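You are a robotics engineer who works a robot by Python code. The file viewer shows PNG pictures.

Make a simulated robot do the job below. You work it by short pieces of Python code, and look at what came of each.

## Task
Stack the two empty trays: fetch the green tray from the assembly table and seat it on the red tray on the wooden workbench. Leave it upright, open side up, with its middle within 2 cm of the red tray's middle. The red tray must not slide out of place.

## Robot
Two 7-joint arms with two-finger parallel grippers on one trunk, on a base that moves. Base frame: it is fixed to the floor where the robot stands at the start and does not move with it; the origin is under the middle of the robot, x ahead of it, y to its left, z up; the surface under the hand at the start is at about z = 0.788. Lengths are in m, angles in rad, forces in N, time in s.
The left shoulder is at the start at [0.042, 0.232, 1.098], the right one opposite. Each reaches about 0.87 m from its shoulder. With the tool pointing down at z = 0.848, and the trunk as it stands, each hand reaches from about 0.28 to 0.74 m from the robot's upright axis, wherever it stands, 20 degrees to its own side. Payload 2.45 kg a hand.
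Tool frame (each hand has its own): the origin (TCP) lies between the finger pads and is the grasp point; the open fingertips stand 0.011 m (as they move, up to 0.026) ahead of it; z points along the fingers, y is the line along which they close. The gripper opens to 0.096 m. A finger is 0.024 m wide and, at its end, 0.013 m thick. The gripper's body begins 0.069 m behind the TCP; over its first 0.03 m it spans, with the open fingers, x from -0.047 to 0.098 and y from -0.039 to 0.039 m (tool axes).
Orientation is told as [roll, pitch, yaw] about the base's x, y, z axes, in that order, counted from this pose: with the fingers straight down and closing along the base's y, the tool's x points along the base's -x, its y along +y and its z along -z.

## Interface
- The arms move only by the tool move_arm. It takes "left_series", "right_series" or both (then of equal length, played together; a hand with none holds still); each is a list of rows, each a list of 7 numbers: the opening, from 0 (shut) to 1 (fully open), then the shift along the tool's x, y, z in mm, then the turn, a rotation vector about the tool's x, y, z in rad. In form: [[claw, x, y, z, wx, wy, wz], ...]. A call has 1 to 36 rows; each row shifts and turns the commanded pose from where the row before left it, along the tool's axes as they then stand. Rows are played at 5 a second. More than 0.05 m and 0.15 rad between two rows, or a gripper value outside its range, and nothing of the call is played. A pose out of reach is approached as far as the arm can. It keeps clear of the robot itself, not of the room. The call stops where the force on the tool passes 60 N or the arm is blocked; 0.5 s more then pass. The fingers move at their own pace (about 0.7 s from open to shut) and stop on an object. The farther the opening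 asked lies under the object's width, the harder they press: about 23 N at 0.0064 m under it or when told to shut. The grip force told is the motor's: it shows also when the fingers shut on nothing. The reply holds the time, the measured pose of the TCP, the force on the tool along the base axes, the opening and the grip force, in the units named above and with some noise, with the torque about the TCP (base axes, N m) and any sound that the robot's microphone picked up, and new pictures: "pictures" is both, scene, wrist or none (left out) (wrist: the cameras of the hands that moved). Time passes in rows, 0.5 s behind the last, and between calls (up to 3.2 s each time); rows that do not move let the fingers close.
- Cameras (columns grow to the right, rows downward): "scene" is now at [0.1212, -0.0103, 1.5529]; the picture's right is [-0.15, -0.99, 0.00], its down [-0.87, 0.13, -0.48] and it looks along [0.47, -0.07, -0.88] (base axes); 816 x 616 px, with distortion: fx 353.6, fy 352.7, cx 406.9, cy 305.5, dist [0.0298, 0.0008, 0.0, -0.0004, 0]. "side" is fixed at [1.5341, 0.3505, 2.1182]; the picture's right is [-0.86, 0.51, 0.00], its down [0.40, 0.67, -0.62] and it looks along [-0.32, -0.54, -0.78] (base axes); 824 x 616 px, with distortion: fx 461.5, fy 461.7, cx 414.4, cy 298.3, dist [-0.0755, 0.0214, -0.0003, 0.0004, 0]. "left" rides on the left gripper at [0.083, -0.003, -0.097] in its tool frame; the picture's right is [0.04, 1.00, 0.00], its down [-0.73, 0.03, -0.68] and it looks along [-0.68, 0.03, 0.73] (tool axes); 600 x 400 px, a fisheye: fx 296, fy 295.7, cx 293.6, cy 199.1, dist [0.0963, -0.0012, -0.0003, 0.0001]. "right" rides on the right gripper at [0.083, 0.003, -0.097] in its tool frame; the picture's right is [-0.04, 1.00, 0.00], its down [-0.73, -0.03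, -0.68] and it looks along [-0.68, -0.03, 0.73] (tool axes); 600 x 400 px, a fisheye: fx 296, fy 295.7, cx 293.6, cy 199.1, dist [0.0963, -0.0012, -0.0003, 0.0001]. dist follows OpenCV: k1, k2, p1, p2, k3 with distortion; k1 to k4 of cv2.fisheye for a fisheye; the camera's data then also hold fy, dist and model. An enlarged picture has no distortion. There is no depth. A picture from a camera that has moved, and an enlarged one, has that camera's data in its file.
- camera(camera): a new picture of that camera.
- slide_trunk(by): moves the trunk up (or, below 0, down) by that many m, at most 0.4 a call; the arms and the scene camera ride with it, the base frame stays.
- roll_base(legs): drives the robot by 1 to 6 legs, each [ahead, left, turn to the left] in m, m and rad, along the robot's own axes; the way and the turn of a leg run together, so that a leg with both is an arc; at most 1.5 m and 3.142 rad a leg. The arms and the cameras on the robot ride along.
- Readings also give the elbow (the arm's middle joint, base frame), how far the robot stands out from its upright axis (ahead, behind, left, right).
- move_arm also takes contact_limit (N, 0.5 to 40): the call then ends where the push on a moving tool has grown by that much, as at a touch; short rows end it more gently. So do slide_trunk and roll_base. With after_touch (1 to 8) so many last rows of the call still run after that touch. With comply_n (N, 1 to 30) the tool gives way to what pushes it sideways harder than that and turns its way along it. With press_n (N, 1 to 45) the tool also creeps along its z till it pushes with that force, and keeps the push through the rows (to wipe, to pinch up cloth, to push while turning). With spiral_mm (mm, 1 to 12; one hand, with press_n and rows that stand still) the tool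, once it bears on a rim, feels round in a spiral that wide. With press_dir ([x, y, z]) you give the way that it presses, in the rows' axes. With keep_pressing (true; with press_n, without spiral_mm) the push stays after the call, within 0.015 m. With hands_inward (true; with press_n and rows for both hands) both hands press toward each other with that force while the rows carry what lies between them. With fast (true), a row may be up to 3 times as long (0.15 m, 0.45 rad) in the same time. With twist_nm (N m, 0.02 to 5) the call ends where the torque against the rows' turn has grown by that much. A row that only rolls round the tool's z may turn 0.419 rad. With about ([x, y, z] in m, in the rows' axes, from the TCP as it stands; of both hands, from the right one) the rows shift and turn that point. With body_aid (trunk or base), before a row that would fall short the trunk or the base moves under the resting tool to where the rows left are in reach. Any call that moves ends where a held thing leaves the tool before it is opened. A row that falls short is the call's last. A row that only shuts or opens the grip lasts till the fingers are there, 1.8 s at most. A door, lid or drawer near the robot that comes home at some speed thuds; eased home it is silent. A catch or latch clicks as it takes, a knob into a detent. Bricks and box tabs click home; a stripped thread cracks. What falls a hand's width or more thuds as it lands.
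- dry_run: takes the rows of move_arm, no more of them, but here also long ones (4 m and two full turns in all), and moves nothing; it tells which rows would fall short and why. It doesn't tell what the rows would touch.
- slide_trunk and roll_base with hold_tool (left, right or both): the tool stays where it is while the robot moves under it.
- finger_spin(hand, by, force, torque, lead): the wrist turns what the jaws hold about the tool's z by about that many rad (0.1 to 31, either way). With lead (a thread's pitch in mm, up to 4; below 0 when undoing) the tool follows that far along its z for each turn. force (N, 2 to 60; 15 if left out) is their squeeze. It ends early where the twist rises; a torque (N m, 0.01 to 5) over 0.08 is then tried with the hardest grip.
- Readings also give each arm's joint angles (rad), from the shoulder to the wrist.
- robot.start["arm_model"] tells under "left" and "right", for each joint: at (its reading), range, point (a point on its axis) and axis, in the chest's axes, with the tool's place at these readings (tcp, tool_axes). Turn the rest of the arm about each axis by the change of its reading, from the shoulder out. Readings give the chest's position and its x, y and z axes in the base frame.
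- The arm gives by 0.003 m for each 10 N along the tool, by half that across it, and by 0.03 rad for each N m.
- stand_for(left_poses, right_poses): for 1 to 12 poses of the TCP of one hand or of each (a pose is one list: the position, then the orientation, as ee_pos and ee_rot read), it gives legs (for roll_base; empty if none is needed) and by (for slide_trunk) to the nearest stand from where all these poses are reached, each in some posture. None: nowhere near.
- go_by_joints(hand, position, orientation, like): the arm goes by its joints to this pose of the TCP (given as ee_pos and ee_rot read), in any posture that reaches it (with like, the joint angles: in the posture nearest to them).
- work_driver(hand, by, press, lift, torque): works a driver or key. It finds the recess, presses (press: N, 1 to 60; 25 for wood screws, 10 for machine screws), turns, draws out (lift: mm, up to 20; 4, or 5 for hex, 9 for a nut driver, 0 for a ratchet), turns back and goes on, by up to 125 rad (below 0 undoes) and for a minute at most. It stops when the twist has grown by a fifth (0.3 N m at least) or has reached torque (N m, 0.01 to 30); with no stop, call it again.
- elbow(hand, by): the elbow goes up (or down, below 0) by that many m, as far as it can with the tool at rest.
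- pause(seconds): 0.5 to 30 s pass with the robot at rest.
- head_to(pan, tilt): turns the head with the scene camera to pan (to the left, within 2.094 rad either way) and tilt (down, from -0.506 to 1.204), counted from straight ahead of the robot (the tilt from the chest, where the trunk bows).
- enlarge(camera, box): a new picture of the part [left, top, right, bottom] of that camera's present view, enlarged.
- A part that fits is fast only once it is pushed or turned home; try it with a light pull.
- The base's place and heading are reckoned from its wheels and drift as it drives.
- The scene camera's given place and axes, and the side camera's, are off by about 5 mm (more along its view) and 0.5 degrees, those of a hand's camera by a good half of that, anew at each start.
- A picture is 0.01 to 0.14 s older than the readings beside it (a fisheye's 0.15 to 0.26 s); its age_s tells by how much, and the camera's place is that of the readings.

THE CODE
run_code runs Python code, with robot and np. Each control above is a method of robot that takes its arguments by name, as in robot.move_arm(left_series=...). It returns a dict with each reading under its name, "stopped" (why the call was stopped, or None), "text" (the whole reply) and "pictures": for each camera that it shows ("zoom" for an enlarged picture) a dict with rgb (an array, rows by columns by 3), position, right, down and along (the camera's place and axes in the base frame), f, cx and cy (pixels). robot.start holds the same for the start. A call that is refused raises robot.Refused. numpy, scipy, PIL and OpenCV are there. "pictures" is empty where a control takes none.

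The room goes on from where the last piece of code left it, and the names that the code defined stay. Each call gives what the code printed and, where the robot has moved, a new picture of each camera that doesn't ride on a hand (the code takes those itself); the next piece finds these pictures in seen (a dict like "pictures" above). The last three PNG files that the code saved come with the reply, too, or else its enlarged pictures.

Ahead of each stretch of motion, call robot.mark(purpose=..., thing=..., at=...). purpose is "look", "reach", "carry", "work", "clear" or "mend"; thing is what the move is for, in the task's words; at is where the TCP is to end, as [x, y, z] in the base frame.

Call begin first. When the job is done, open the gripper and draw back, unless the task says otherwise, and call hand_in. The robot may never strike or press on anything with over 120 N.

Request:
begin()

```text
The code runs in /workdir/runs/start0.
clock: 0.0
left_ee_pos: [0.4555, 0.2129, 1.057]
left_ee_rot: [0.0, 0.002, -0.002]
left_wrist_force: [0.5, -0.1, 0.0]
left_ft_torque: [0.01, 0.01, -0.01]
left_grip_width: 0.096
left_finger_force: 0.0
left_joint angles: [1.735, 0.794, -1.134, 1.869, 1.761, -2.011, 1.127]
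left_elbow: [0.3018, 0.4558, 1.1251]
right_ee_pos: [0.3993, -0.2141, 1.0301]
right_ee_rot: [0.0, -0.001, 0.0]
right_wrist_force: [0.2, -0.2, 0.9]
right_ft_torque: [0.01, 0.01, -0.01]
right_grip_width: 0.0959
right_finger_force: 0.1
right_joint angles: [1.618, 0.867, -1.031, 2.108, -1.342, 2.011, -1.861]
right_elbow: [0.2853, -0.4757, 1.0973]
trunk travel left (down, up): [-0.267, 0.3]
robot x, y, heading: [-0.0009, -0.0011, -0.001]
stands out: [0.505, 0.295, 0.535, 0.554]
chest position: [0.027, -0.0005, 1.0986]
chest axes: [[0.9938, 0.0, -0.1115], [0.0, 1.0, 0.0001], [0.1115, -0.0001, 0.9938]]
head pan, tilt: [-0.152, 1.068]
at 0 s; pictures: scene, side
```

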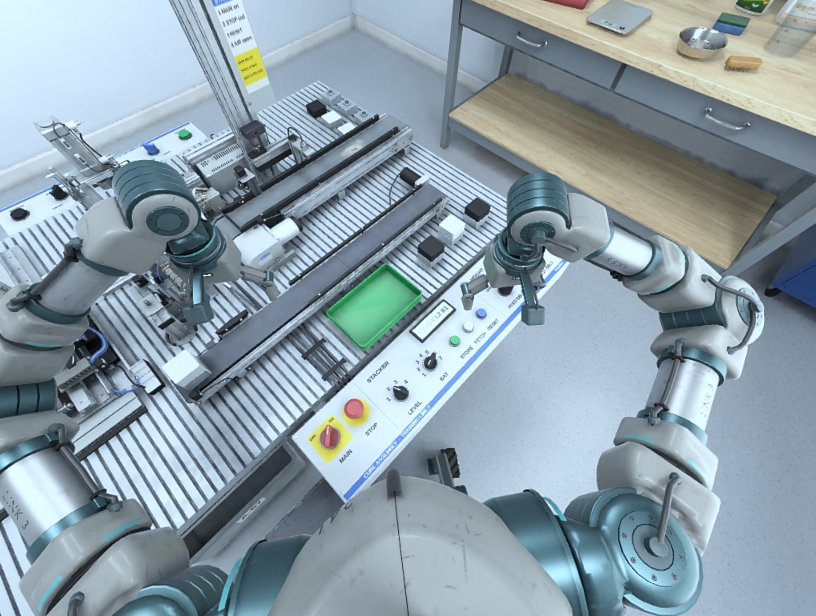

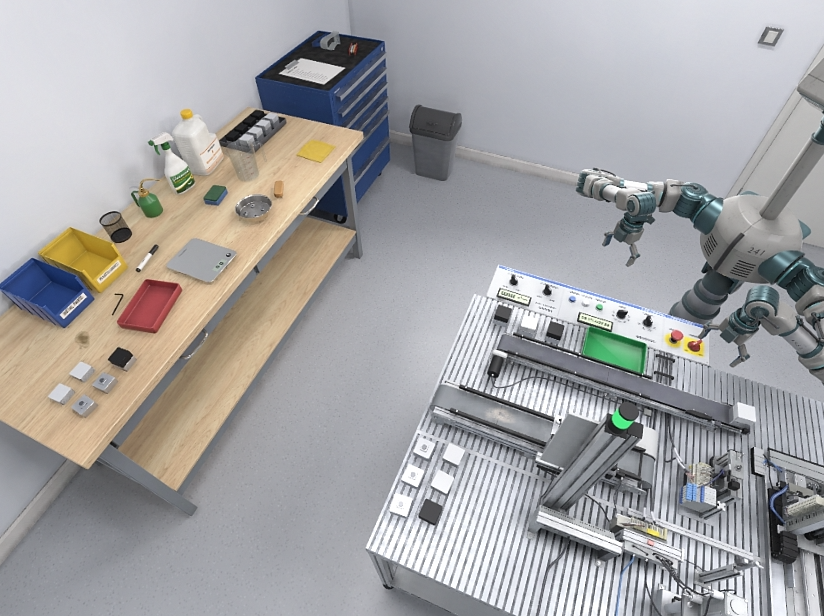

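```python
import numpy as np, cv2
from PIL import Image
print({k:v for k,v in robot.start.items() if k not in ('pictures','text')})
for k,p in robot.start['pictures'].items():
    print(k,{a:b for a,b in p.items() if a!='rgb'})
z1=robot.enlarge(camera='scene',box=[305,235,445,375]); 
z2=robot.enlarge(camera='side',box=[560,300,680,400])
z3=robot.enlarge(camera='side',box=[95,255,215,355])
for z in (z1,z2,z3):
    print(z['text'],{a:b for a,b in z['pictures']['zoom'].items() if a!='rgb'}, z['pictures']['zoom']['rgb'].shape)
```

```text
{'stopped': None, 'clock': 0.0, 'left_ee_pos': [0.4555, 0.2129, 1.057], 'left_ee_rot': [0.0, 0.002, -0.002], 'left_wrist_force': [0.5, -0.1, 0.0], 'left_ft_torque': [0.01, 0.01, -0.01], 'left_grip_width': 0.096, 'left_finger_force': 0.0, 'left_joint angles': [1.735, 0.794, -1.134, 1.869, 1.761, -2.011, 1.127], 'left_elbow': [0.3018, 0.4558, 1.1251], 'right_ee_pos': [0.3993, -0.2141, 1.0301], 'right_ee_rot': [0.0, -0.001, 0.0], 'right_wrist_force': [0.2, -0.2, 0.9], 'right_ft_torque': [0.01, 0.01, -0.01], 'right_grip_width': 0.0959, 'right_finger_force': 0.1, 'right_joint angles': [1.618, 0.867, -1.031, 2.108, -1.342, 2.011, -1.861], 'right_elbow': [0.2853, -0.4757, 1.0973], 'trunk travel left (down, up)': [-0.267, 0.3], 'robot x, y, heading': [-0.0009, -0.0011, -0.001], 'stands out': [0.505, 0.295, 0.535, 0.554], 'chest position': [0.027, -0.0005, 1.0986], 'chest axes': [[0.9938, 0.0, -0.1115], [0.0, 1.0, 0.0001], [0.1115, -0.0001, 0.9938]], 'head pan, tilt': [-0.152, 1.068], 'arm_model': {'left': {'at': [1.73573, 0.79465, -1.13359, 1.87012, 1.76104, -2.01114, 1.12678], 'range': [[-1.15192, 2.96706], [-0.40143, 2.56563], [-2.56563, 2.56563], [0.03491, 2.51327], [-2.86234, 2.86234], [-2.00713, 2.00713], [-3.00197, 3.00197]], 'point': [[0.0151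, 0.1615, 0.0008], [0.0151, 0.2325, 0.0008], [0.0862, 0.306, 0.013], [0.2693, 0.4581, 0.0573], [0.3287, 0.3903, 0.1129], [0.4013, 0.2143, 0.2138], [0.4076, 0.2143, 0.1591]], 'axis': [[0.0, -1.0, 0.0001], [-0.1684, 0.0001, 0.9857], [-0.6906, -0.7136, -0.1179], [0.4503, -0.2967, -0.8421], [-0.3372, 0.8168, -0.4681], [-0.897, -0.4297, -0.1037], [-0.1148, 0.0, 0.9934]], 'slides': [False, False, False, False, False, False, False], 'tcp': [0.425, 0.2144, 0.0085], 'tool_axes': [[-0.9934, -0.0002, -0.1148], [-0.0002, 1.0, 0.0], [0.1148, 0.0, -0.9934]]}, 'right': {'at': [1.61722, 0.86813, -1.03114, 2.10923, -1.34198, 2.01027, -1.86104], 'range': [[-1.15192, 2.96706], [-0.40143, 2.56563], [-2.56563, 2.56563], [0.03491, 2.51327], [-2.86234, 2.86234], [-2.00713, 2.00713], [-3.00197, 3.00197]], 'point': [[0.0151, -0.1613, 0.0009], [0.0151, -0.2323, 0.0009], [0.0816, -0.3109, 0.0043], [0.2557, -0.4773, 0.0288], [0.3034, -0.4007, 0.084], [0.3482, -0.2138, 0.1814], [0.3546, -0.2139, 0.1268]], 'axis': [[0.0, -1.0, 0.0001], [0.0508, -0.0001, -0.9987], [0.6454, -0.7631, 0.0329], [-0.4352, -0.332, 0.8369], [0.208, 0.8673, 0.4522], [-0.9519, 0.2858, -0.1105], [0.1152, -0.0003, -0.9933]], 'slides': [False, False, False, False, False, False, False], 'tcp': [0.372, -0.2139, -0.0238], 'tool_axes': [[-0.9933, -0.0003, -0.1152], [-0.0003, 1.0, -0.0003], [0.1152, -0.0003, -0.9933]]}}}
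scene {'position': array([ 0.1212, -0.0103,  1.5529]), 'right': array([-1.505e-01, -9.886e-01,  6.000e-04]), 'down': array([-0.8681,  0.1319, -0.4786]), 'along': array([ 0.4731, -0.0725, -0.878 ]), 'f': 353.6, 'cx': 406.9, 'cy': 305.5, 'fy': 352.7, 'dist': array([ 0.0298,  0.0008,  0.    , -0.0004,  0.    ]), 'model': 'radial', 'age_s': 0.025}
right {'position': array([ 0.316 , -0.2106,  1.1296]), 'right': array([3.860e-02, 9.992e-01, 5.000e-04]), 'down': array([ 0.7342, -0.0287,  0.6784]), 'along': array([ 0.6778, -0.0258, -0.7347]), 'f': 296.0, 'cx': 293.6, 'cy': 199.1, 'fy': 295.7, 'dist': array([ 0.0963, -0.0012, -0.0003,  0.0001]), 'model': 'fisheye', 'age_s': 0.236}
left {'position': array([0.372 , 0.2095, 1.155 ]), 'right': array([-4.180e-02,  9.991e-01, -1.000e-04]), 'down': array([0.7352, 0.0308, 0.6771]), 'along': array([ 0.6765,  0.0282, -0.7359]), 'f': 296.0, 'cx': 293.6, 'cy': 199.1, 'fy': 295.7, 'dist': array([ 0.0963, -0.0012, -0.0003,  0.0001]), 'model': 'fisheye', 'age_s': 0.185}
side {'position': array([1.5341, 0.3505, 2.1182]), 'right': array([-0.8585,  0.5128,  0.    ]), 'down': array([ 0.4003,  0.6702, -0.625 ]), 'along': array([-0.3205, -0.5366, -0.7806]), 'f': 461.5, 'cx': 414.4, 'cy': 298.3, 'fy': 461.7, 'dist': array([-0.0755,  0.0214, -0.0003,  0.0004,  0.    ]), 'model': 'radial', 'age_s': 0.043}
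4.37 times; it has an f, cx and cy of its own {'position': array([ 0.1212, -0.0103,  1.5529]), 'right': array([-1.505e-01, -9.886e-01,  6.000e-04]), 'down': array([-0.8681,  0.1319, -0.4786]), 'along': array([ 0.4731, -0.0725, -0.878 ]), 'f': 1544.3, 'cx': 546.6, 'cy': 308.0, 'age_s': 0.025} (612, 816, 3)
5.97 times; it has an f, cx and cy of its own {'position': array([1.5341, 0.3505, 2.1182]), 'right': array([-0.8585,  0.5128,  0.    ]), 'down': array([ 0.4003,  0.6702, -0.625 ]), 'along': array([-0.3205, -0.5366, -0.7806]), 'f': 2753.4, 'cx': -839.3, 'cy': -10.2, 'age_s': 0.043} (613, 824, 3)
5.93 times; it has an f, cx and cy of its own {'position': array([1.5341, 0.3505, 2.1182]), 'right': array([-0.8585,  0.5128,  0.    ]), 'down': array([ 0.4003,  0.6702, -0.625 ]), 'along': array([-0.3205, -0.5366, -0.7806]), 'f': 2734.4, 'cx': 1991.7, 'cy': 264.7, 'age_s': 0.043} (613, 824, 3)
at 0 s; pictures: 002_zoom.png, 003_zoom.png, 004_zoom.png
```

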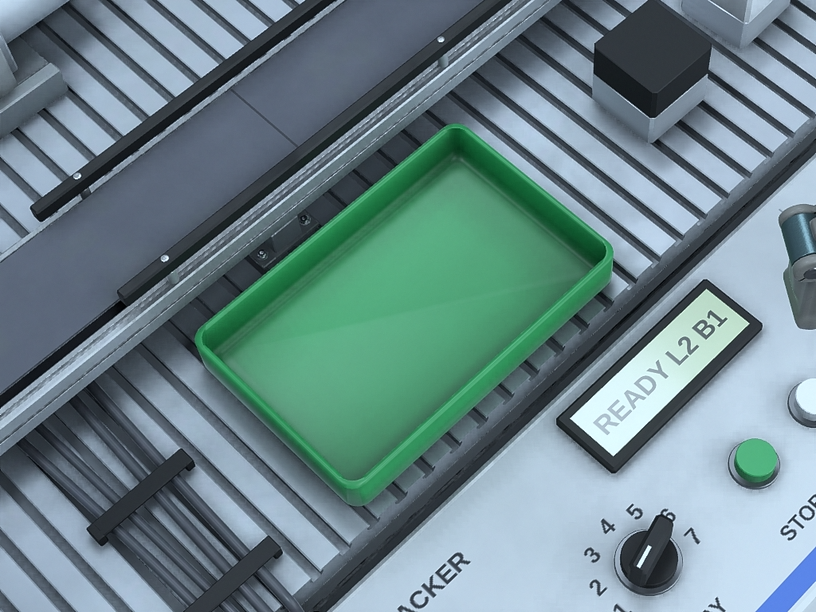

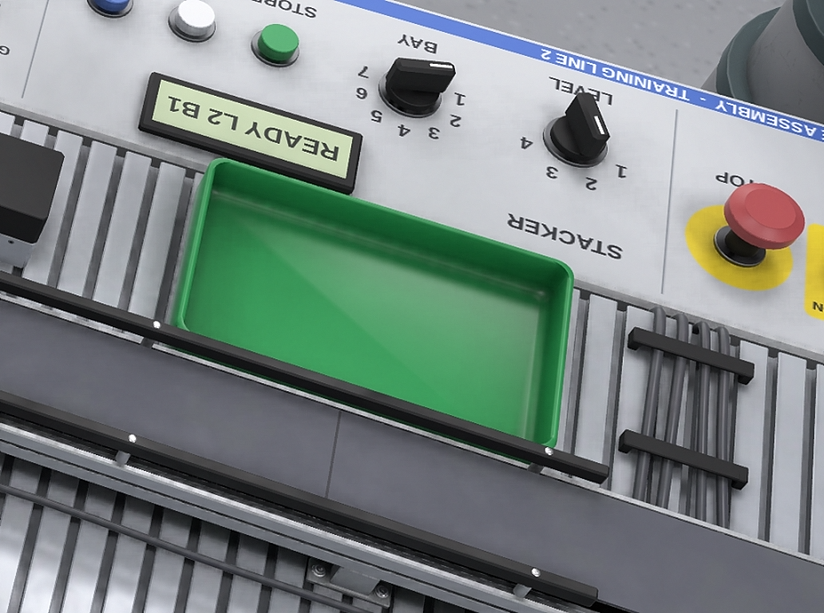

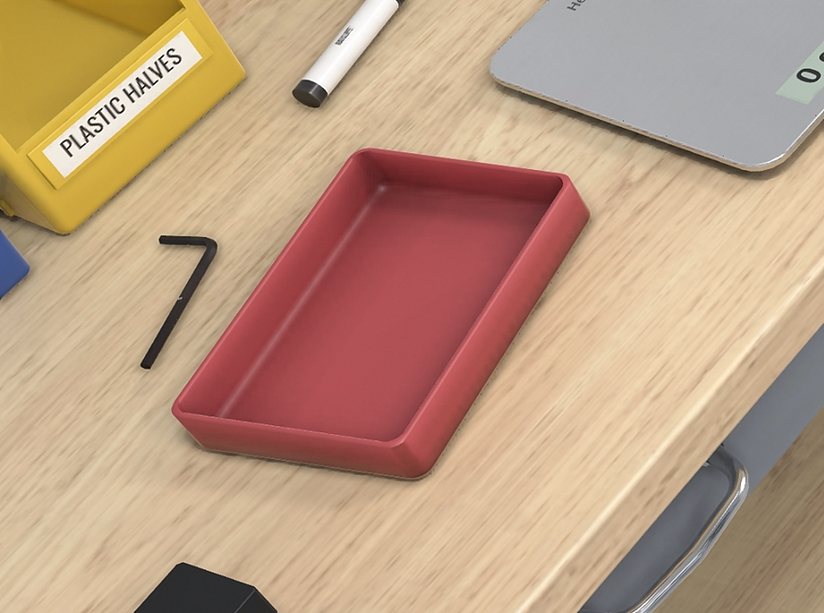

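```python
def ray(p,u,v):
    f=p['f'];fy=p.get('fy',f)
    K=np.array([[f,0,p['cx']],[0,fy,p['cy']],[0,0,1.]])
    pt=np.array([[[u,v]]],float)
    if p.get('model')=='fisheye': x,y=cv2.fisheye.undistortPoints(pt,K,np.array(p['dist'],float))[0,0]
    elif 'dist' in p: x,y=cv2.undistortPoints(pt,K,np.array(p['dist'],float))[0,0]
    else: x,y=(u-p['cx'])/f,(v-p['cy'])/fy
    d=x*p['right']+y*p['down']+p['along']
    return np.array(p['position']),d/np.linalg.norm(d)
def atz(p,u,v,z):
    o,d=ray(p,u,v); return o+d*(z-o[2])/d[2]
def tri(*rs):
    A=np.zeros((3,3));b=np.zeros(3)
    for o,d in rs:
        M=np.eye(3)-np.outer(d,d);A+=M;b+=M@o
    x=np.linalg.solve(A,b)
    return x,[float(np.linalg.norm(np.cross(x-o,d))) for o,d in rs]
def proj(p,X):
    X=np.atleast_2d(X)-p['position']
    c=np.stack([X@p['right'],X@p['down'],X@p['along']],1)
    f=p['f'];fy=p.get('fy',f)
    K=np.array([[f,0,p['cx']],[0,fy,p['cy']],[0,0,1.]])
    if p.get('model')=='fisheye': return cv2.fisheye.projectPoints(c[None],np.zeros(3),np.zeros(3),K,np.array(p['dist'],float))[0][0]
    return cv2.projectPoints(c,np.zeros(3),np.zeros(3),K,np.array(p.get('dist',np.zeros(5)),float))[0][:,0]
np.set_printoptions(precision=4,suppress=True)
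Z1,Z2,Z3=[z['pictures']['zoom'] for z in (z1,z2,z3)]
S0=robot.start['pictures']['scene'];D0=robot.start['pictures']['side']
sc=[(456,120),(618,250),(355,495),(191,337)];sd=[(172,328),(213,154),(576,262),(556,452)]
G=[]
for a,b in zip(sc,sd):
    x,e=tri(ray(Z1,*a),ray(Z2,*b));G.append(x);print(x,e)
G=np.array(G);print([np.linalg.norm(G[i]-G[(i+1)%4]) for i in range(4)])
for z in (0.81,0.82,0.83):
    g=np.array([atz(Z1,*a,z) for a in sc]);print(z,g,g.mean(0),[np.linalg.norm(g[i]-g[(i+1)%4]) for i in range(4)])
print('bench things')
for a,b in [((742,63),(279,188)),((702,40),(253,207)),((732,21),(215,193)),((619,16),(202,259))]:
    print(tri(ray(S0,*a),ray(D0,*b)))
for z in (0.8,0.85,0.9,0.95):
    g=np.array([atz(Z3,*a,z) for a in [(358,146),(570,174),(400,450),(168,413)]]);print(z,g,g.mean(0),[np.linalg.norm(g[i]-g[(i+1)%4]) for i in range(4)])
Image.fromarray(robot.start['pictures']['right']['rgb']).save('r.png')
Image.fromarray(robot.start['pictures']['left']['rgb']).save('l.png')
```

```text
[ 0.647  -0.0443  0.8224] [0.006964877823789752, 0.006964877823789687]
[ 0.5455 -0.1199  0.8239] [0.005197031848749196, 0.005197031848749186]
[0.4235 0.037  0.8238] [0.0043156577551555645, 0.00431565775515557]
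[0.5264 0.1148 0.8235] [0.004614568717758083, 0.004614568717758058]
[np.float64(0.12650694519446895), np.float64(0.19877815409756314), np.float64(0.1290232978346217), np.float64(0.19964952453940388)]
0.81 [[ 0.6537 -0.038   0.81  ]
 [ 0.552  -0.1167  0.81  ]
 [ 0.4281  0.0422  0.81  ]
 [ 0.5328  0.1217  0.81  ]] [0.5416 0.0023 0.81  ] [np.float64(0.12857221150986847), np.float64(0.2015120635294667), np.float64(0.13145100684955877), np.float64(0.2003238741841713)]
0.82 [[ 0.6465 -0.0376  0.82  ]
 [ 0.5462 -0.1153  0.82  ]
 [ 0.4239  0.0415  0.82  ]
 [ 0.5272  0.1199  0.82  ]] [0.536  0.0021 0.82  ] [np.float64(0.12684153158646194), np.float64(0.19879955762652604), np.float64(0.12968157614758602), np.float64(0.19762736221507493)]
0.83 [[ 0.6394 -0.0372  0.83  ]
 [ 0.5404 -0.1138  0.83  ]
 [ 0.4198  0.0408  0.83  ]
 [ 0.5217  0.1181  0.83  ]] [0.5303 0.002  0.83  ] [np.float64(0.12511085166305547), np.float64(0.1960870517235852), np.float64(0.1279121454456132), np.float64(0.19493085024597853)]
bench things
(array([ 1.2194, -1.2996,  0.8839]), [0.010217282452736594, 0.010217282452736131])
(array([ 1.3557, -1.2291,  0.8933]), [0.008007583513077676, 0.008007583513077123])
(array([ 1.467 , -1.4104,  0.8864]), [0.01025308731266275, 0.010253087312662707])
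(array([ 1.6148, -1.0635,  0.8729]), [0.010808820475659661, 0.010808820475659448])
0.8 [[ 1.8403 -1.1752  0.8   ]
 [ 1.7294 -1.0815  0.8   ]
 [ 1.8646 -0.9144  0.8   ]
 [ 1.9772 -1.0126  0.8   ]] [ 1.8529 -1.0459  0.8   ] [np.float64(0.14522806144836473), np.float64(0.21494091574385613), np.float64(0.1493853449632121), np.float64(0.21249940265636824)]
0.85 [[ 1.8287 -1.1173  0.85  ]
 [ 1.722  -1.0272  0.85  ]
 [ 1.8521 -0.8664  0.85  ]
 [ 1.9604 -0.9609  0.85  ]] [ 1.8408 -0.993   0.85  ] [np.float64(0.1397194868220424), np.float64(0.20678809690969374), np.float64(0.14371908244753873), np.float64(0.204439191661968)]
0.9 [[ 1.8171 -1.0595  0.9   ]
 [ 1.7146 -0.9728  0.9   ]
 [ 1.8396 -0.8185  0.9   ]
 [ 1.9436 -0.9092  0.9   ]] [ 1.8287 -0.94    0.9   ] [np.float64(0.13421091219571998), np.float64(0.1986352780755314), np.float64(0.1380528199318654), np.float64(0.19637898066756793)]
0.95 [[ 1.8055 -1.0016  0.95  ]
 [ 1.7072 -0.9185  0.95  ]
 [ 1.827  -0.7705  0.95  ]
 [ 1.9268 -0.8575  0.95  ]] [ 1.8166 -0.887   0.95  ] [np.float64(0.1287023375693977), np.float64(0.19048245924136903), np.float64(0.13238655741619224), np.float64(0.18831876967316752)]
at 0 s; pictures: r.png, l.png
```

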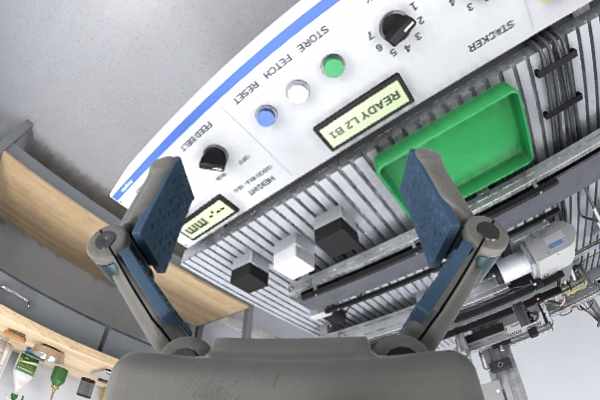

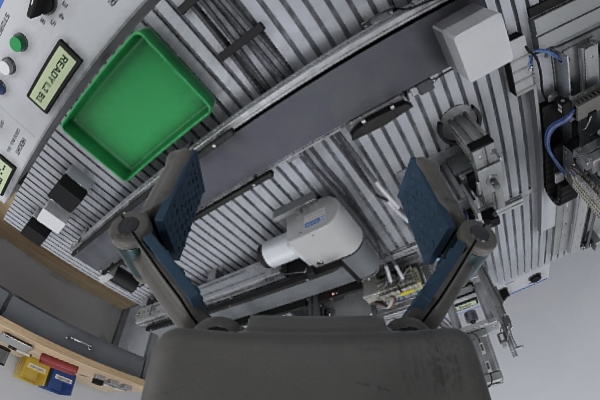

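```python
z4=robot.enlarge(camera='left',box=[50,15,230,195])
z5=robot.enlarge(camera='right',box=[360,70,550,230])
z6=robot.enlarge(camera='scene',box=[320,290,400,360])
Z4,Z5,Z6=[z['pictures']['zoom'] for z in (z4,z5,z6)]
for Z in (Z4,Z5,Z6): print({a:b for a,b in Z.items() if a!='rgb'},Z['rgb'].shape)
```

```text
{'position': array([0.372 , 0.2095, 1.155 ]), 'right': array([-0.0418,  0.9991, -0.0001]), 'down': array([0.7352, 0.0308, 0.6771]), 'along': array([ 0.6765,  0.0282, -0.7359]), 'f': 667.5, 'cx': 744.8, 'cy': 586.2, 'age_s': 0.185} (600, 600, 3)
{'position': array([ 0.316 , -0.2106,  1.1296]), 'right': array([0.0386, 0.9992, 0.0005]), 'down': array([ 0.7342, -0.0287,  0.6784]), 'along': array([ 0.6778, -0.0258, -0.7347]), 'f': 667.5, 'cx': -152.0, 'cy': 446.6, 'age_s': 0.236} (600, 600, 3)
{'position': array([ 0.1212, -0.0103,  1.5529]), 'right': array([-0.1505, -0.9886,  0.0006]), 'down': array([-0.8681,  0.1319, -0.4786]), 'along': array([ 0.4731, -0.0725, -0.878 ]), 'f': 3085.0, 'cx': 816.2, 'cy': 135.7, 'age_s': 0.025} (612, 816, 3)
at 0 s; pictures: 005_zoom.png, 006_zoom.png, 007_zoom.png
```

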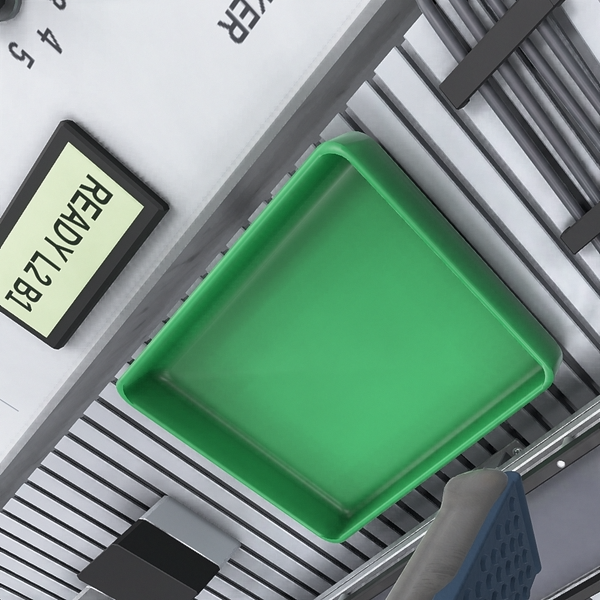

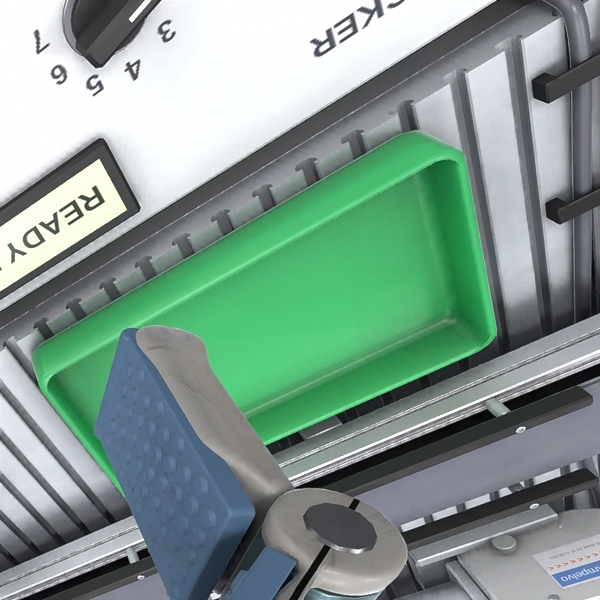

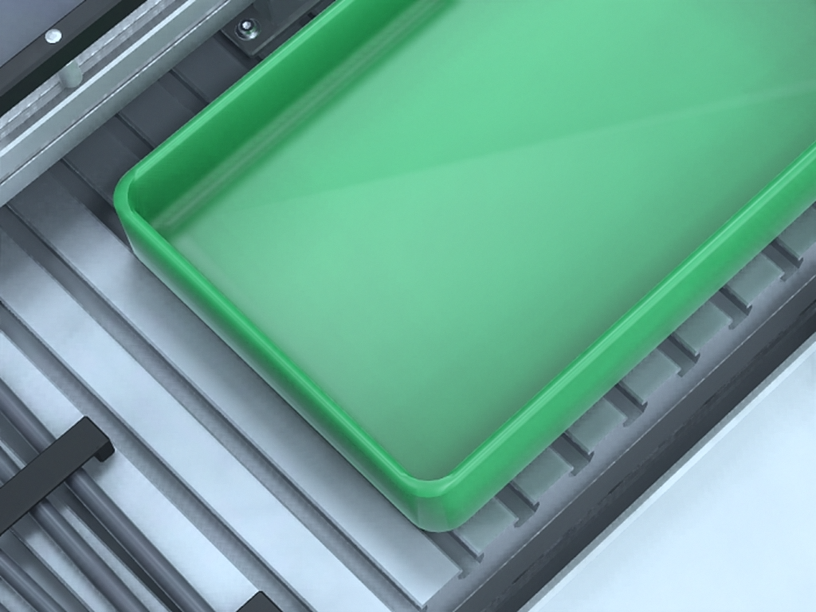

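```python
lf=[(335,548),(111,387),(325,134),(558,378)]
rt=[None,(36,380),(463,145),(498,343)]
G=[]
for i in range(4):
    rs=[ray(Z1,*sc[i]),ray(Z4,*lf[i])]
    if rt[i]: rs.append(ray(Z5,*rt[i]))
    x,e=tri(*rs);G.append(x);print(x,np.round(e,4), atz(Z4,*lf[i],0.821), atz(Z5,*rt[i],0.821) if rt[i] else '')
G=np.array(G);print(G.mean(0),[np.linalg.norm(G[i]-G[(i+1)%4]) for i in range(4)])
print('display corner',tri(ray(Z1,556,421),ray(Z4,170,207),ray(Z5,140,208)))
print('rail screw',tri(ray(Z1,165,259),ray(Z4,561,464),ray(Z5,521,429)))
print('table',[atz(D0,*a,0.788) for a in [(367,548),(474,295),(500,266),(705,332),(703,362),(823,405)]])
print('table sc',[atz(S0,*a,0.788) for a in [(322,81),(568,262),(345,501),(291,438),(185,545)]])
print('bench',[atz(D0,*a,0.87) for a in [(87,467),(363,133),(252,107),(0,420)]])
print('bench feet',[atz(D0,*a,0.0) for a in [(192,514),(359,257)]], atz(S0,445,148,0))
print('cabinet',[atz(D0,*a,0.0) for a in [(341,222),(385,175)]],'bin',atz(D0,432,180,0))
print('wheel',atz(S0,450,463,0.08))
z7=robot.enlarge(camera='side',box=[560,130,824,400])
z8=robot.enlarge(camera='scene',box=[300,400,560,600])
```

```text
[ 0.6452 -0.0368  0.8285] [0.0039 0.0039] [ 0.6566 -0.0436  0.821 ] 
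[ 0.5441 -0.114   0.8289] [0.0026 0.0007 0.0021] [ 0.5489 -0.1216  0.821 ] [ 0.5527 -0.1112  0.821 ]
[0.4228 0.0429 0.8354] [0.0054 0.004  0.0024] [0.4292 0.0359 0.821 ] [0.4292 0.0586 0.821 ]
[0.524  0.12   0.8355] [0.0052 0.0031 0.0024] [0.5338 0.1175 0.821 ] [0.5371 0.1392 0.821 ]
[0.534  0.003  0.8321] [np.float64(0.12718587210629578), np.float64(0.19841566528080998), np.float64(0.12721918122587056), np.float64(0.19830667549361927)]
display corner (array([ 0.4652, -0.0662,  0.7914]), [0.0032460875324801983, 0.0024753924458982878, 0.0014571811205907111])
rail screw (array([0.5522, 0.1246, 0.8708]), [0.00533555566388049, 0.0028844016909081315, 0.002776673187863088])
table [array([1.5238, 0.091 , 0.788 ]), array([ 0.7897, -0.4638,  0.788 ]), array([ 0.6165, -0.531 ,  0.788 ]), array([0.1739, 0.1027, 0.788 ]), array([0.2857, 0.18  , 0.788 ]), array([0.0748, 0.5003, 0.788 ])]
table sc [array([1.5166, 0.0938, 0.788 ]), array([ 0.5987, -0.5112,  0.788 ]), array([0.1365, 0.1044, 0.788 ]), array([0.2648, 0.2055, 0.788 ]), array([0.1149, 0.3862, 0.788 ])]
bench [array([ 2.1085, -0.4587,  0.87  ]), array([ 0.7044, -1.5329,  0.87  ]), array([ 1.096 , -2.0796,  0.87  ]), array([ 2.3272, -0.7431,  0.87  ])]
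bench feet [array([ 2.1219, -0.5662,  0.    ]), array([ 0.7942, -1.5739,  0.    ])] [ 2.0865 -0.5633  0.    ]
cabinet [array([ 0.7524, -1.9328,  0.    ]), array([ 0.2449, -2.24  ,  0.    ])] bin [-0.0261 -2.0063  0.    ]
wheel [ 0.2152 -0.191   0.08  ]
at 0 s; pictures: 008_zoom.png, 009_zoom.png
```

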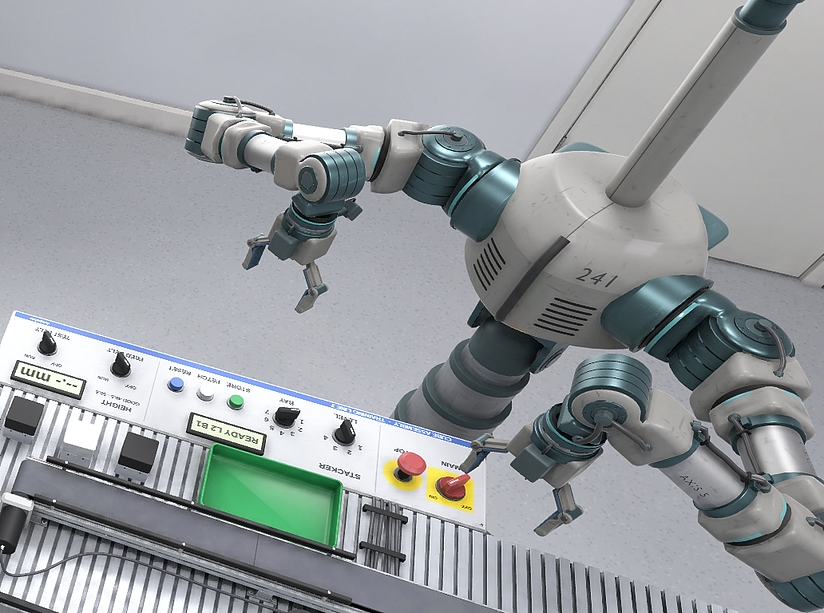

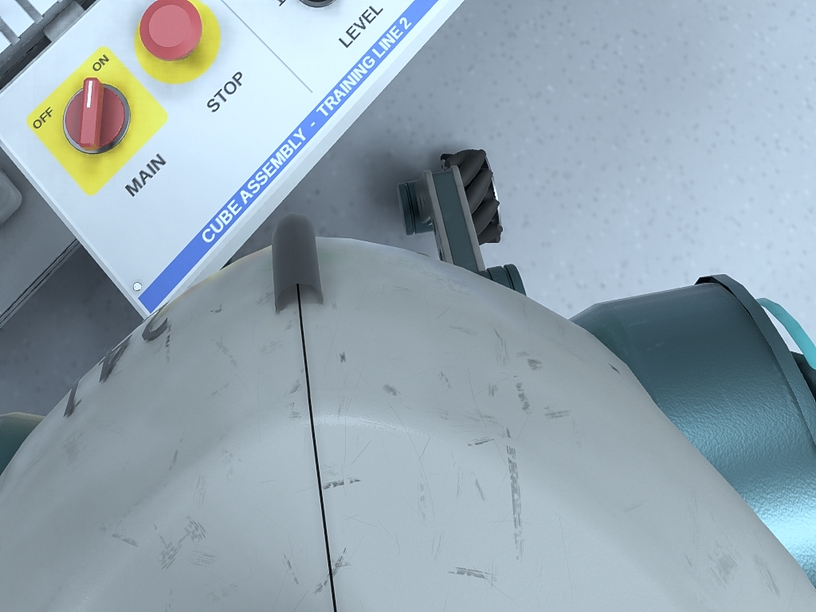

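```python
def crop(p,box,s,name,pts=None,grid=0):
    im=Image.fromarray(p['rgb']).crop(box).resize((int((box[2]-box[0])*s),int((box[3]-box[1])*s)),Image.BICUBIC)
    a=np.array(im)
    if pts is not None:
        for P,col in pts:
            q=((np.array(P)+0.5-np.array(box[:2]))*s-0.5)
            cv2.polylines(a,[np.round(q*16).astype(np.int32)],True,col,1,cv2.LINE_AA,4)
    Image.fromarray(a).save(name)
def rrect(c,yaw,L,W,r=0.01,n=6):
    P=[]
    for k,(sx,sy) in enumerate([(1,1),(-1,1),(-1,-1),(1,-1)]):
        for t in np.linspace(0,np.pi/2,n)+k*np.pi/2:
            P.append([sx*(L/2-r)+r*np.cos(t),sy*(W/2-r)+r*np.sin(t),0])
    P=np.array(P);R=np.array([[np.cos(yaw),-np.sin(yaw),0],[np.sin(yaw),np.cos(yaw),0],[0,0,1]])
    return P@R.T+np.array(c)
crop(Z3,(150,120,610,500),2.4,'a.png')
crop(Z2,(150,130,610,480),2.4,'b.png')
U=np.array([np.cos(np.radians(-52.6)),np.sin(np.radians(-52.6)),0]);V=np.array([-U[1],U[0],0])
uv=lambda x:(round(float(x@U),3),round(float(x@V),3),round(float(x[2]),3))
for n,a,z in [('jug',(247,176),.86),('bowl',(253,207),.9),('spray',(182,187),.86),('ybin',(112,280),.86),('tower',(548,510),.8)]: print(n,uv(atz(D0,*a,z)))
print(robot.stand_for(left_poses=[[0.484,-0.036,0.90,0,0,-0.91],[0.484,-0.036,0.82,0,0,-0.91]])['text'])
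```

```text
jug (1.991, 0.119, 0.86)
bowl (1.802, 0.327, 0.9)
spray (2.223, 0.29, 0.86)
ybin (2.105, 0.833, 0.86)
tower (0.434, 1.001, 0.8)
legs: []
by: 0.0
at 0 s; pictures: scene, side, a.png, b.png
```

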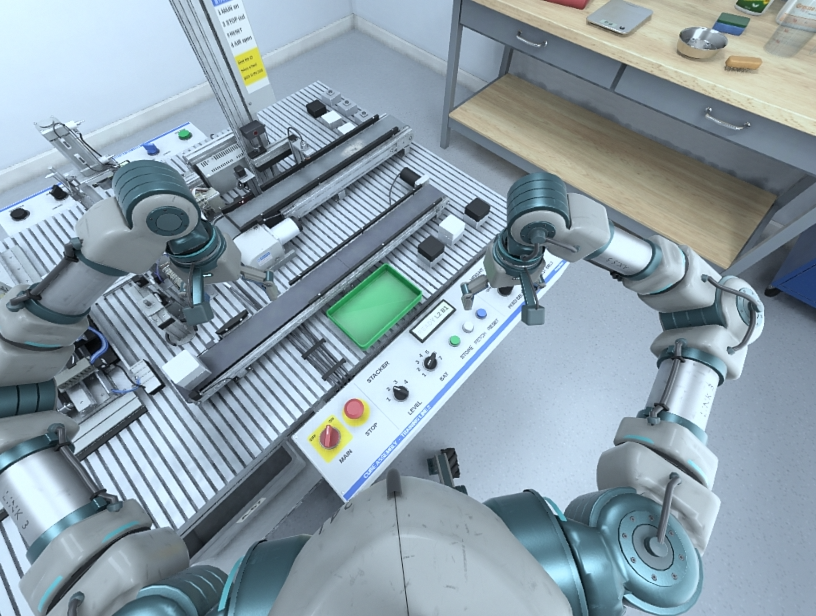

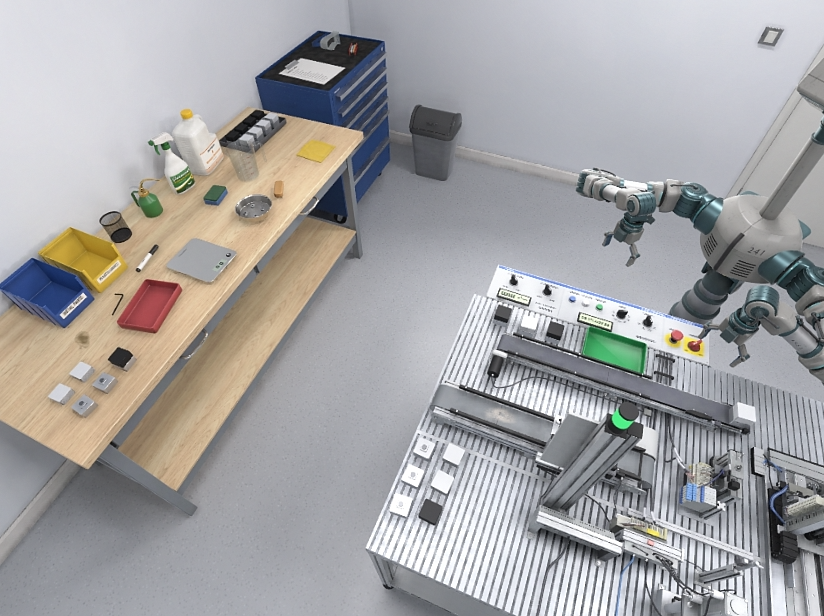

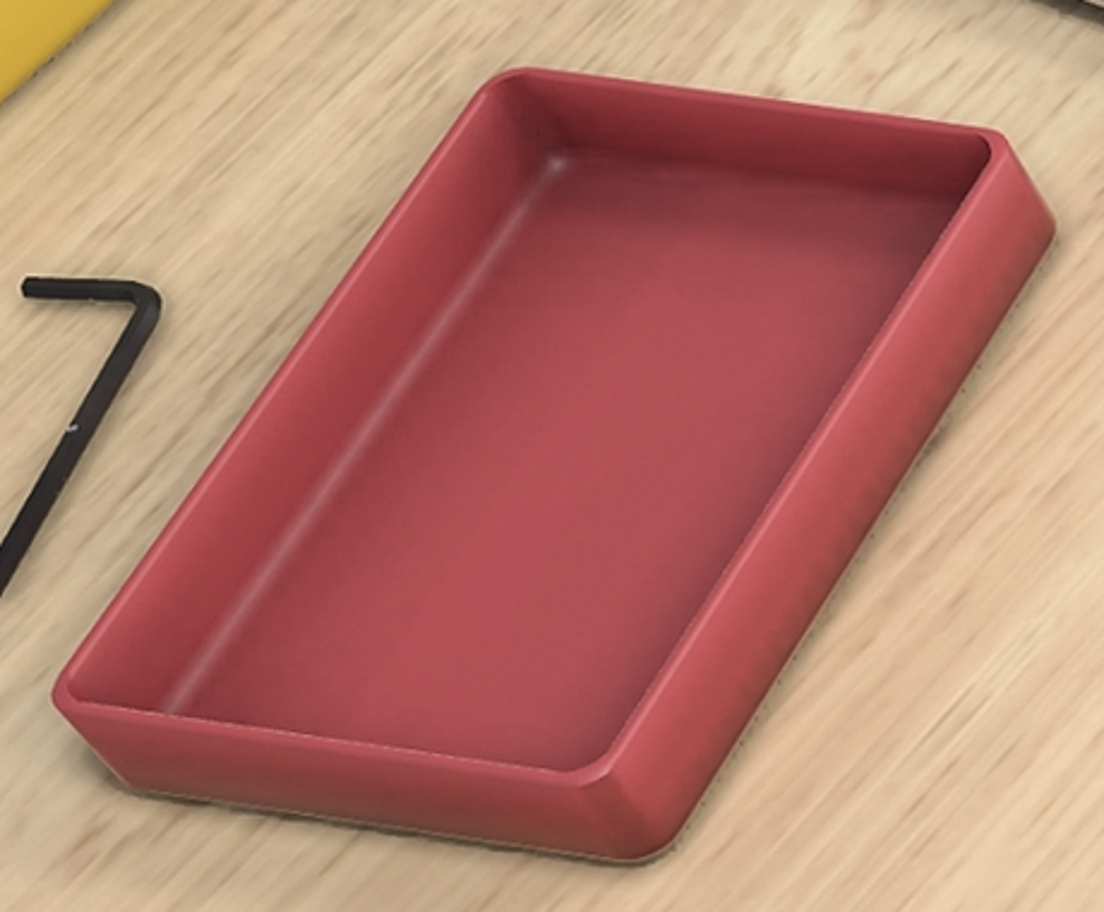

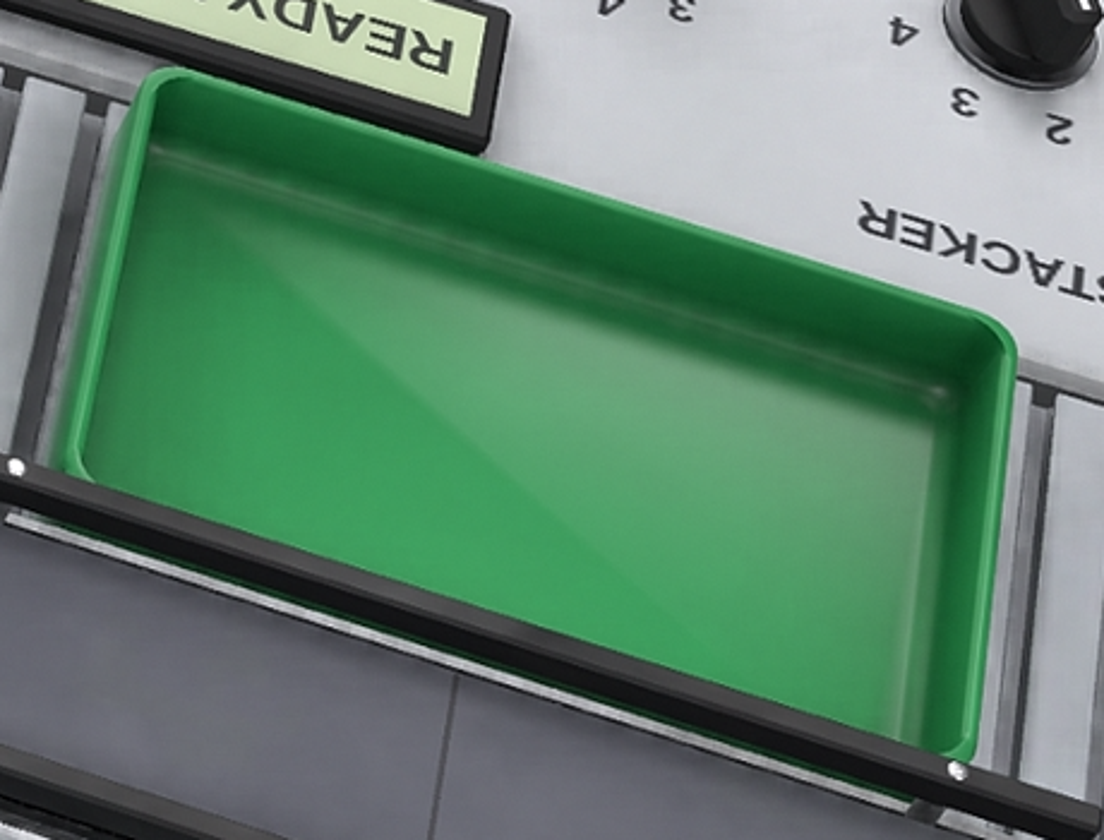

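```python
from scipy.optimize import least_squares
from scipy.spatial.transform import Rotation as Rot
def un(pts,box,s): return [((a+0.5)/s+box[0]-0.5,(b+0.5)/s+box[1]-0.5) for a,b in pts]
def show(p,edges,z,yaw):
    a=np.array([np.cos(yaw),np.sin(yaw),0]);b=np.array([-a[1],a[0],0])
    for n,pts in edges.items():
        X=np.array([atz(p,*q,z) for q in pts]);print(n,X@a,X@b)
bx=(150,120)
show(Z3,{k:un(v,bx,2.4) for k,v in dict(farlong_out=[(470,103),(65,668)],short_out=[(540,68),(985,126)],nearlong_in=[(985,165),(612,746)],short2_in=[(95,702),(560,770)]).items()},0.89,np.radians(51))
show(Z3,{k:un(v,bx,2.4) for k,v in dict(bot_long=[(1050,243),(685,828)],bot_short=[(150,794),(615,859)]).items()},0.855,np.radians(51))
bx=(150,130)
show(Z2,{k:un(v,bx,2.4) for k,v in dict(long_out=[(200,72),(975,310)],short_out=[(1016,365),(977,735)],short_in=[(1004,365),(966,735)],short2_in=[(151,110),(83,450)],short2_out=[(138,108),(68,450)],farlong=[(500,671),(890,794)]).items()},0.823,np.radians(-52))
show(Z1,dict(far_out=[(205,322),(440,129)],near_in=[(370,473),(598,265)],near_out=[(375,479),(605,268)],s1_out=[(475,130),(600,234)],s2_in=[(215,351),(335,472)]),0.823,np.radians(-52))
show(Z1,dict(bot=[(375,499),(605,286)]),0.788,np.radians(-52))
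crop(Z1,(180,110,630,520),2.4,'a.png',[(proj(Z1,rrect((0.5343,0.002,0.823),np.radians(-52.5),.197,.127)),(255,0,0)),(proj(Z1,rrect((0.5343,0.002,0.79),np.radians(-52.5),.197,.127)),(255,255,0))])
crop(Z3,(150,120,610,500),2.4,'b.png',[(proj(Z3,rrect((1.831,-0.9506,0.89),np.radians(51),.197,.135)),(0,0,255)),(proj(Z3,rrect((1.831,-0.9506,0.857),np.radians(51),.197,.135)),(0,255,0))])
```

```text
farlong_out [0.326  0.5005] [-2.0886 -2.0926]
short_out [0.3128 0.315 ] [-2.0773 -1.9591]
nearlong_in [0.3269 0.5032] [-1.9533 -1.9566]
short2_in [0.5085 0.5112] [-2.0804 -1.965 ]
bot_long [0.3227 0.5018] [-1.9533 -1.9562]
bot_short [0.5105 0.5122] [-2.0848 -1.968 ]
long_out [0.4231 0.2457] [0.3519 0.3558]
short_out [0.2359 0.238 ] [0.3682 0.4731]
short_in [0.2385 0.2402] [0.3692 0.474 ]
short2_in [0.4325 0.4339] [0.3674 0.4695]
short2_out [0.4355 0.4372] [0.3679 0.4707]
farlong [0.3386 0.2549] [0.4946 0.4955]
far_out [0.2405 0.4155] [0.4891 0.4869]
near_in [0.2412 0.4111] [0.3617 0.3599]
near_out [0.2407 0.4124] [0.3575 0.3559]
s1_out [0.4288 0.4265] [0.4718 0.3725]
s2_in [0.2328 0.2293] [0.472 0.375]
bot [0.2404 0.4194] [0.3621 0.3607]
at 0 s; pictures: a.png, b.png
```

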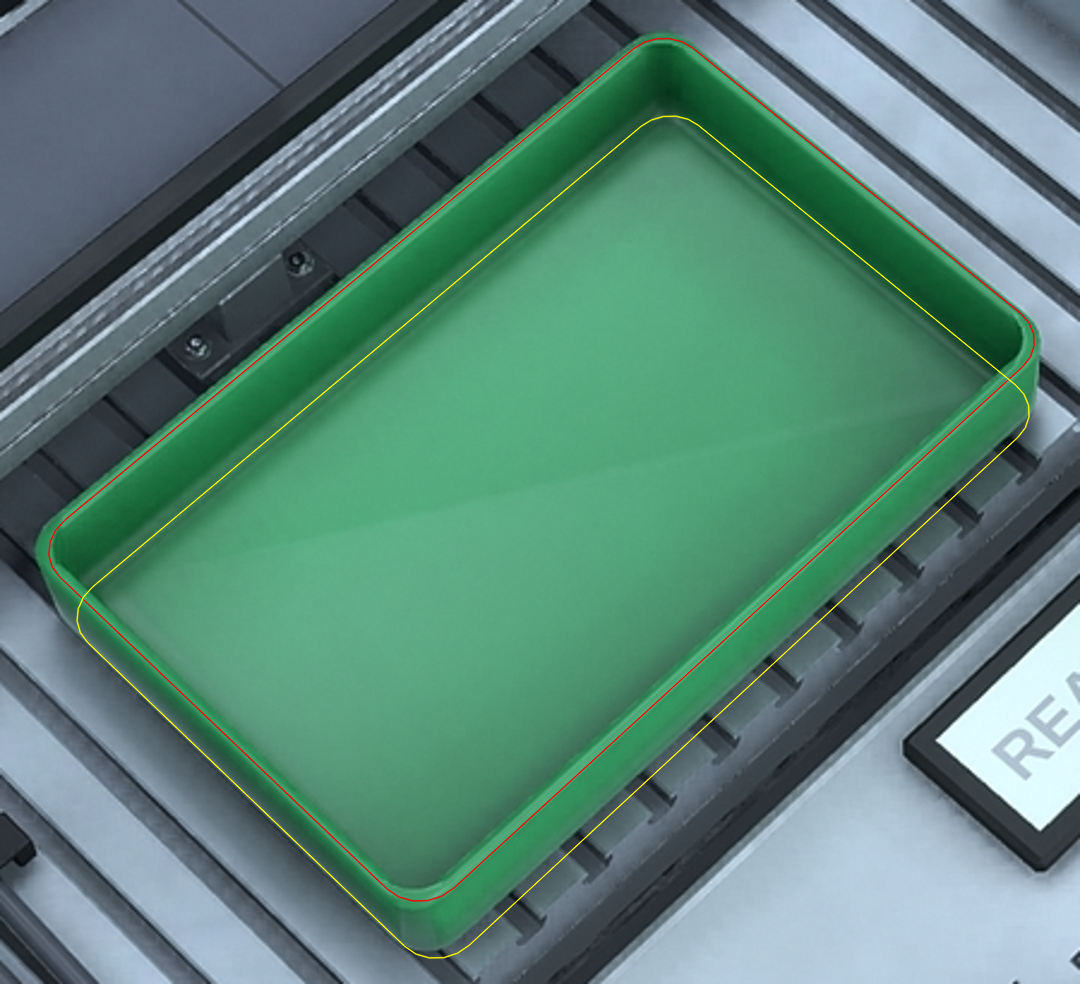

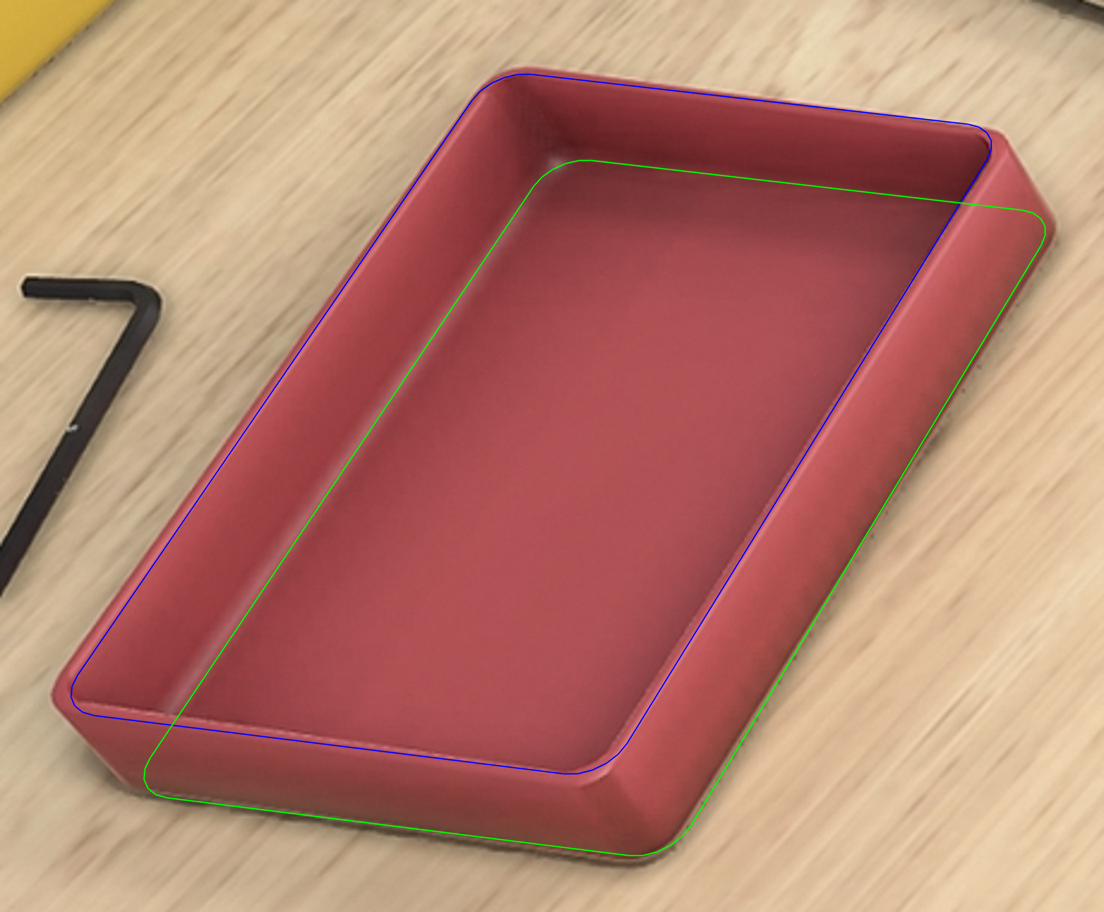

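```python
R0=np.diag([-1.,1,-1])
def Rm(rpy): return Rot.from_euler('xyz',rpy).as_matrix()@R0
def rows_from(p,R,poses):
    rows=[]
    for q,Q,g in poses:
        d=R.T@(np.array(q)-p)*1000; w=Rot.from_matrix(R.T@Q).as_rotvec()
        rows.append([float(g),*map(float,d),*map(float,w)]);p=np.array(q);R=Q
    return rows
def ease(t): return t*t*(3-2*t)
def bez(P,t):
    P=[np.array(x,float) for x in P]
    while len(P)>1: P=[(1-t)*a+t*b for a,b in zip(P,P[1:])]
    return P[0]
def path(P,Ra,Rb,ga,gb,n):
    w=Rot.from_matrix(Ra.T@Rb).as_rotvec();out=[]
    for i in range(1,n+1):
        s=ease(i/n);out.append((bez(P,s),Ra@Rot.from_rotvec(w*s).as_matrix(),ga+(gb-ga)*min(1,s*1.2)))
    return out
def brief(r,h='left'):
    print({k:r[k] for k in r if k.startswith(h) or k in('stopped','clock','robot x, y, heading','stands out','chest position','sound','sounds')})
yawG=np.radians(-52.7)
a=np.array([np.cos(np.radians(-52)),np.sin(np.radians(-52)),0]);b=np.array([-a[1],a[0],0])
gp=0.328*a+0.358*b;print(gp)
pc=np.array(robot.start['left_ee_pos']);Rc=Rm([0,0,0])
pre=gp+[0,0,0.885];Rg=Rm([0,0,yawG])
rows=rows_from(pc,Rc,path([pc,pre+[0,0.02,0.12],pre],Rc,Rg,1,0.42,15))
d=robot.dry_run(left_series=rows+[[0.42,0,0,30,0,0,0]]*2);print(d['text'])
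```

```text
[ 0.484  -0.0381  0.    ]
every row is in reach
at 0 s; pictures: scene, side
```

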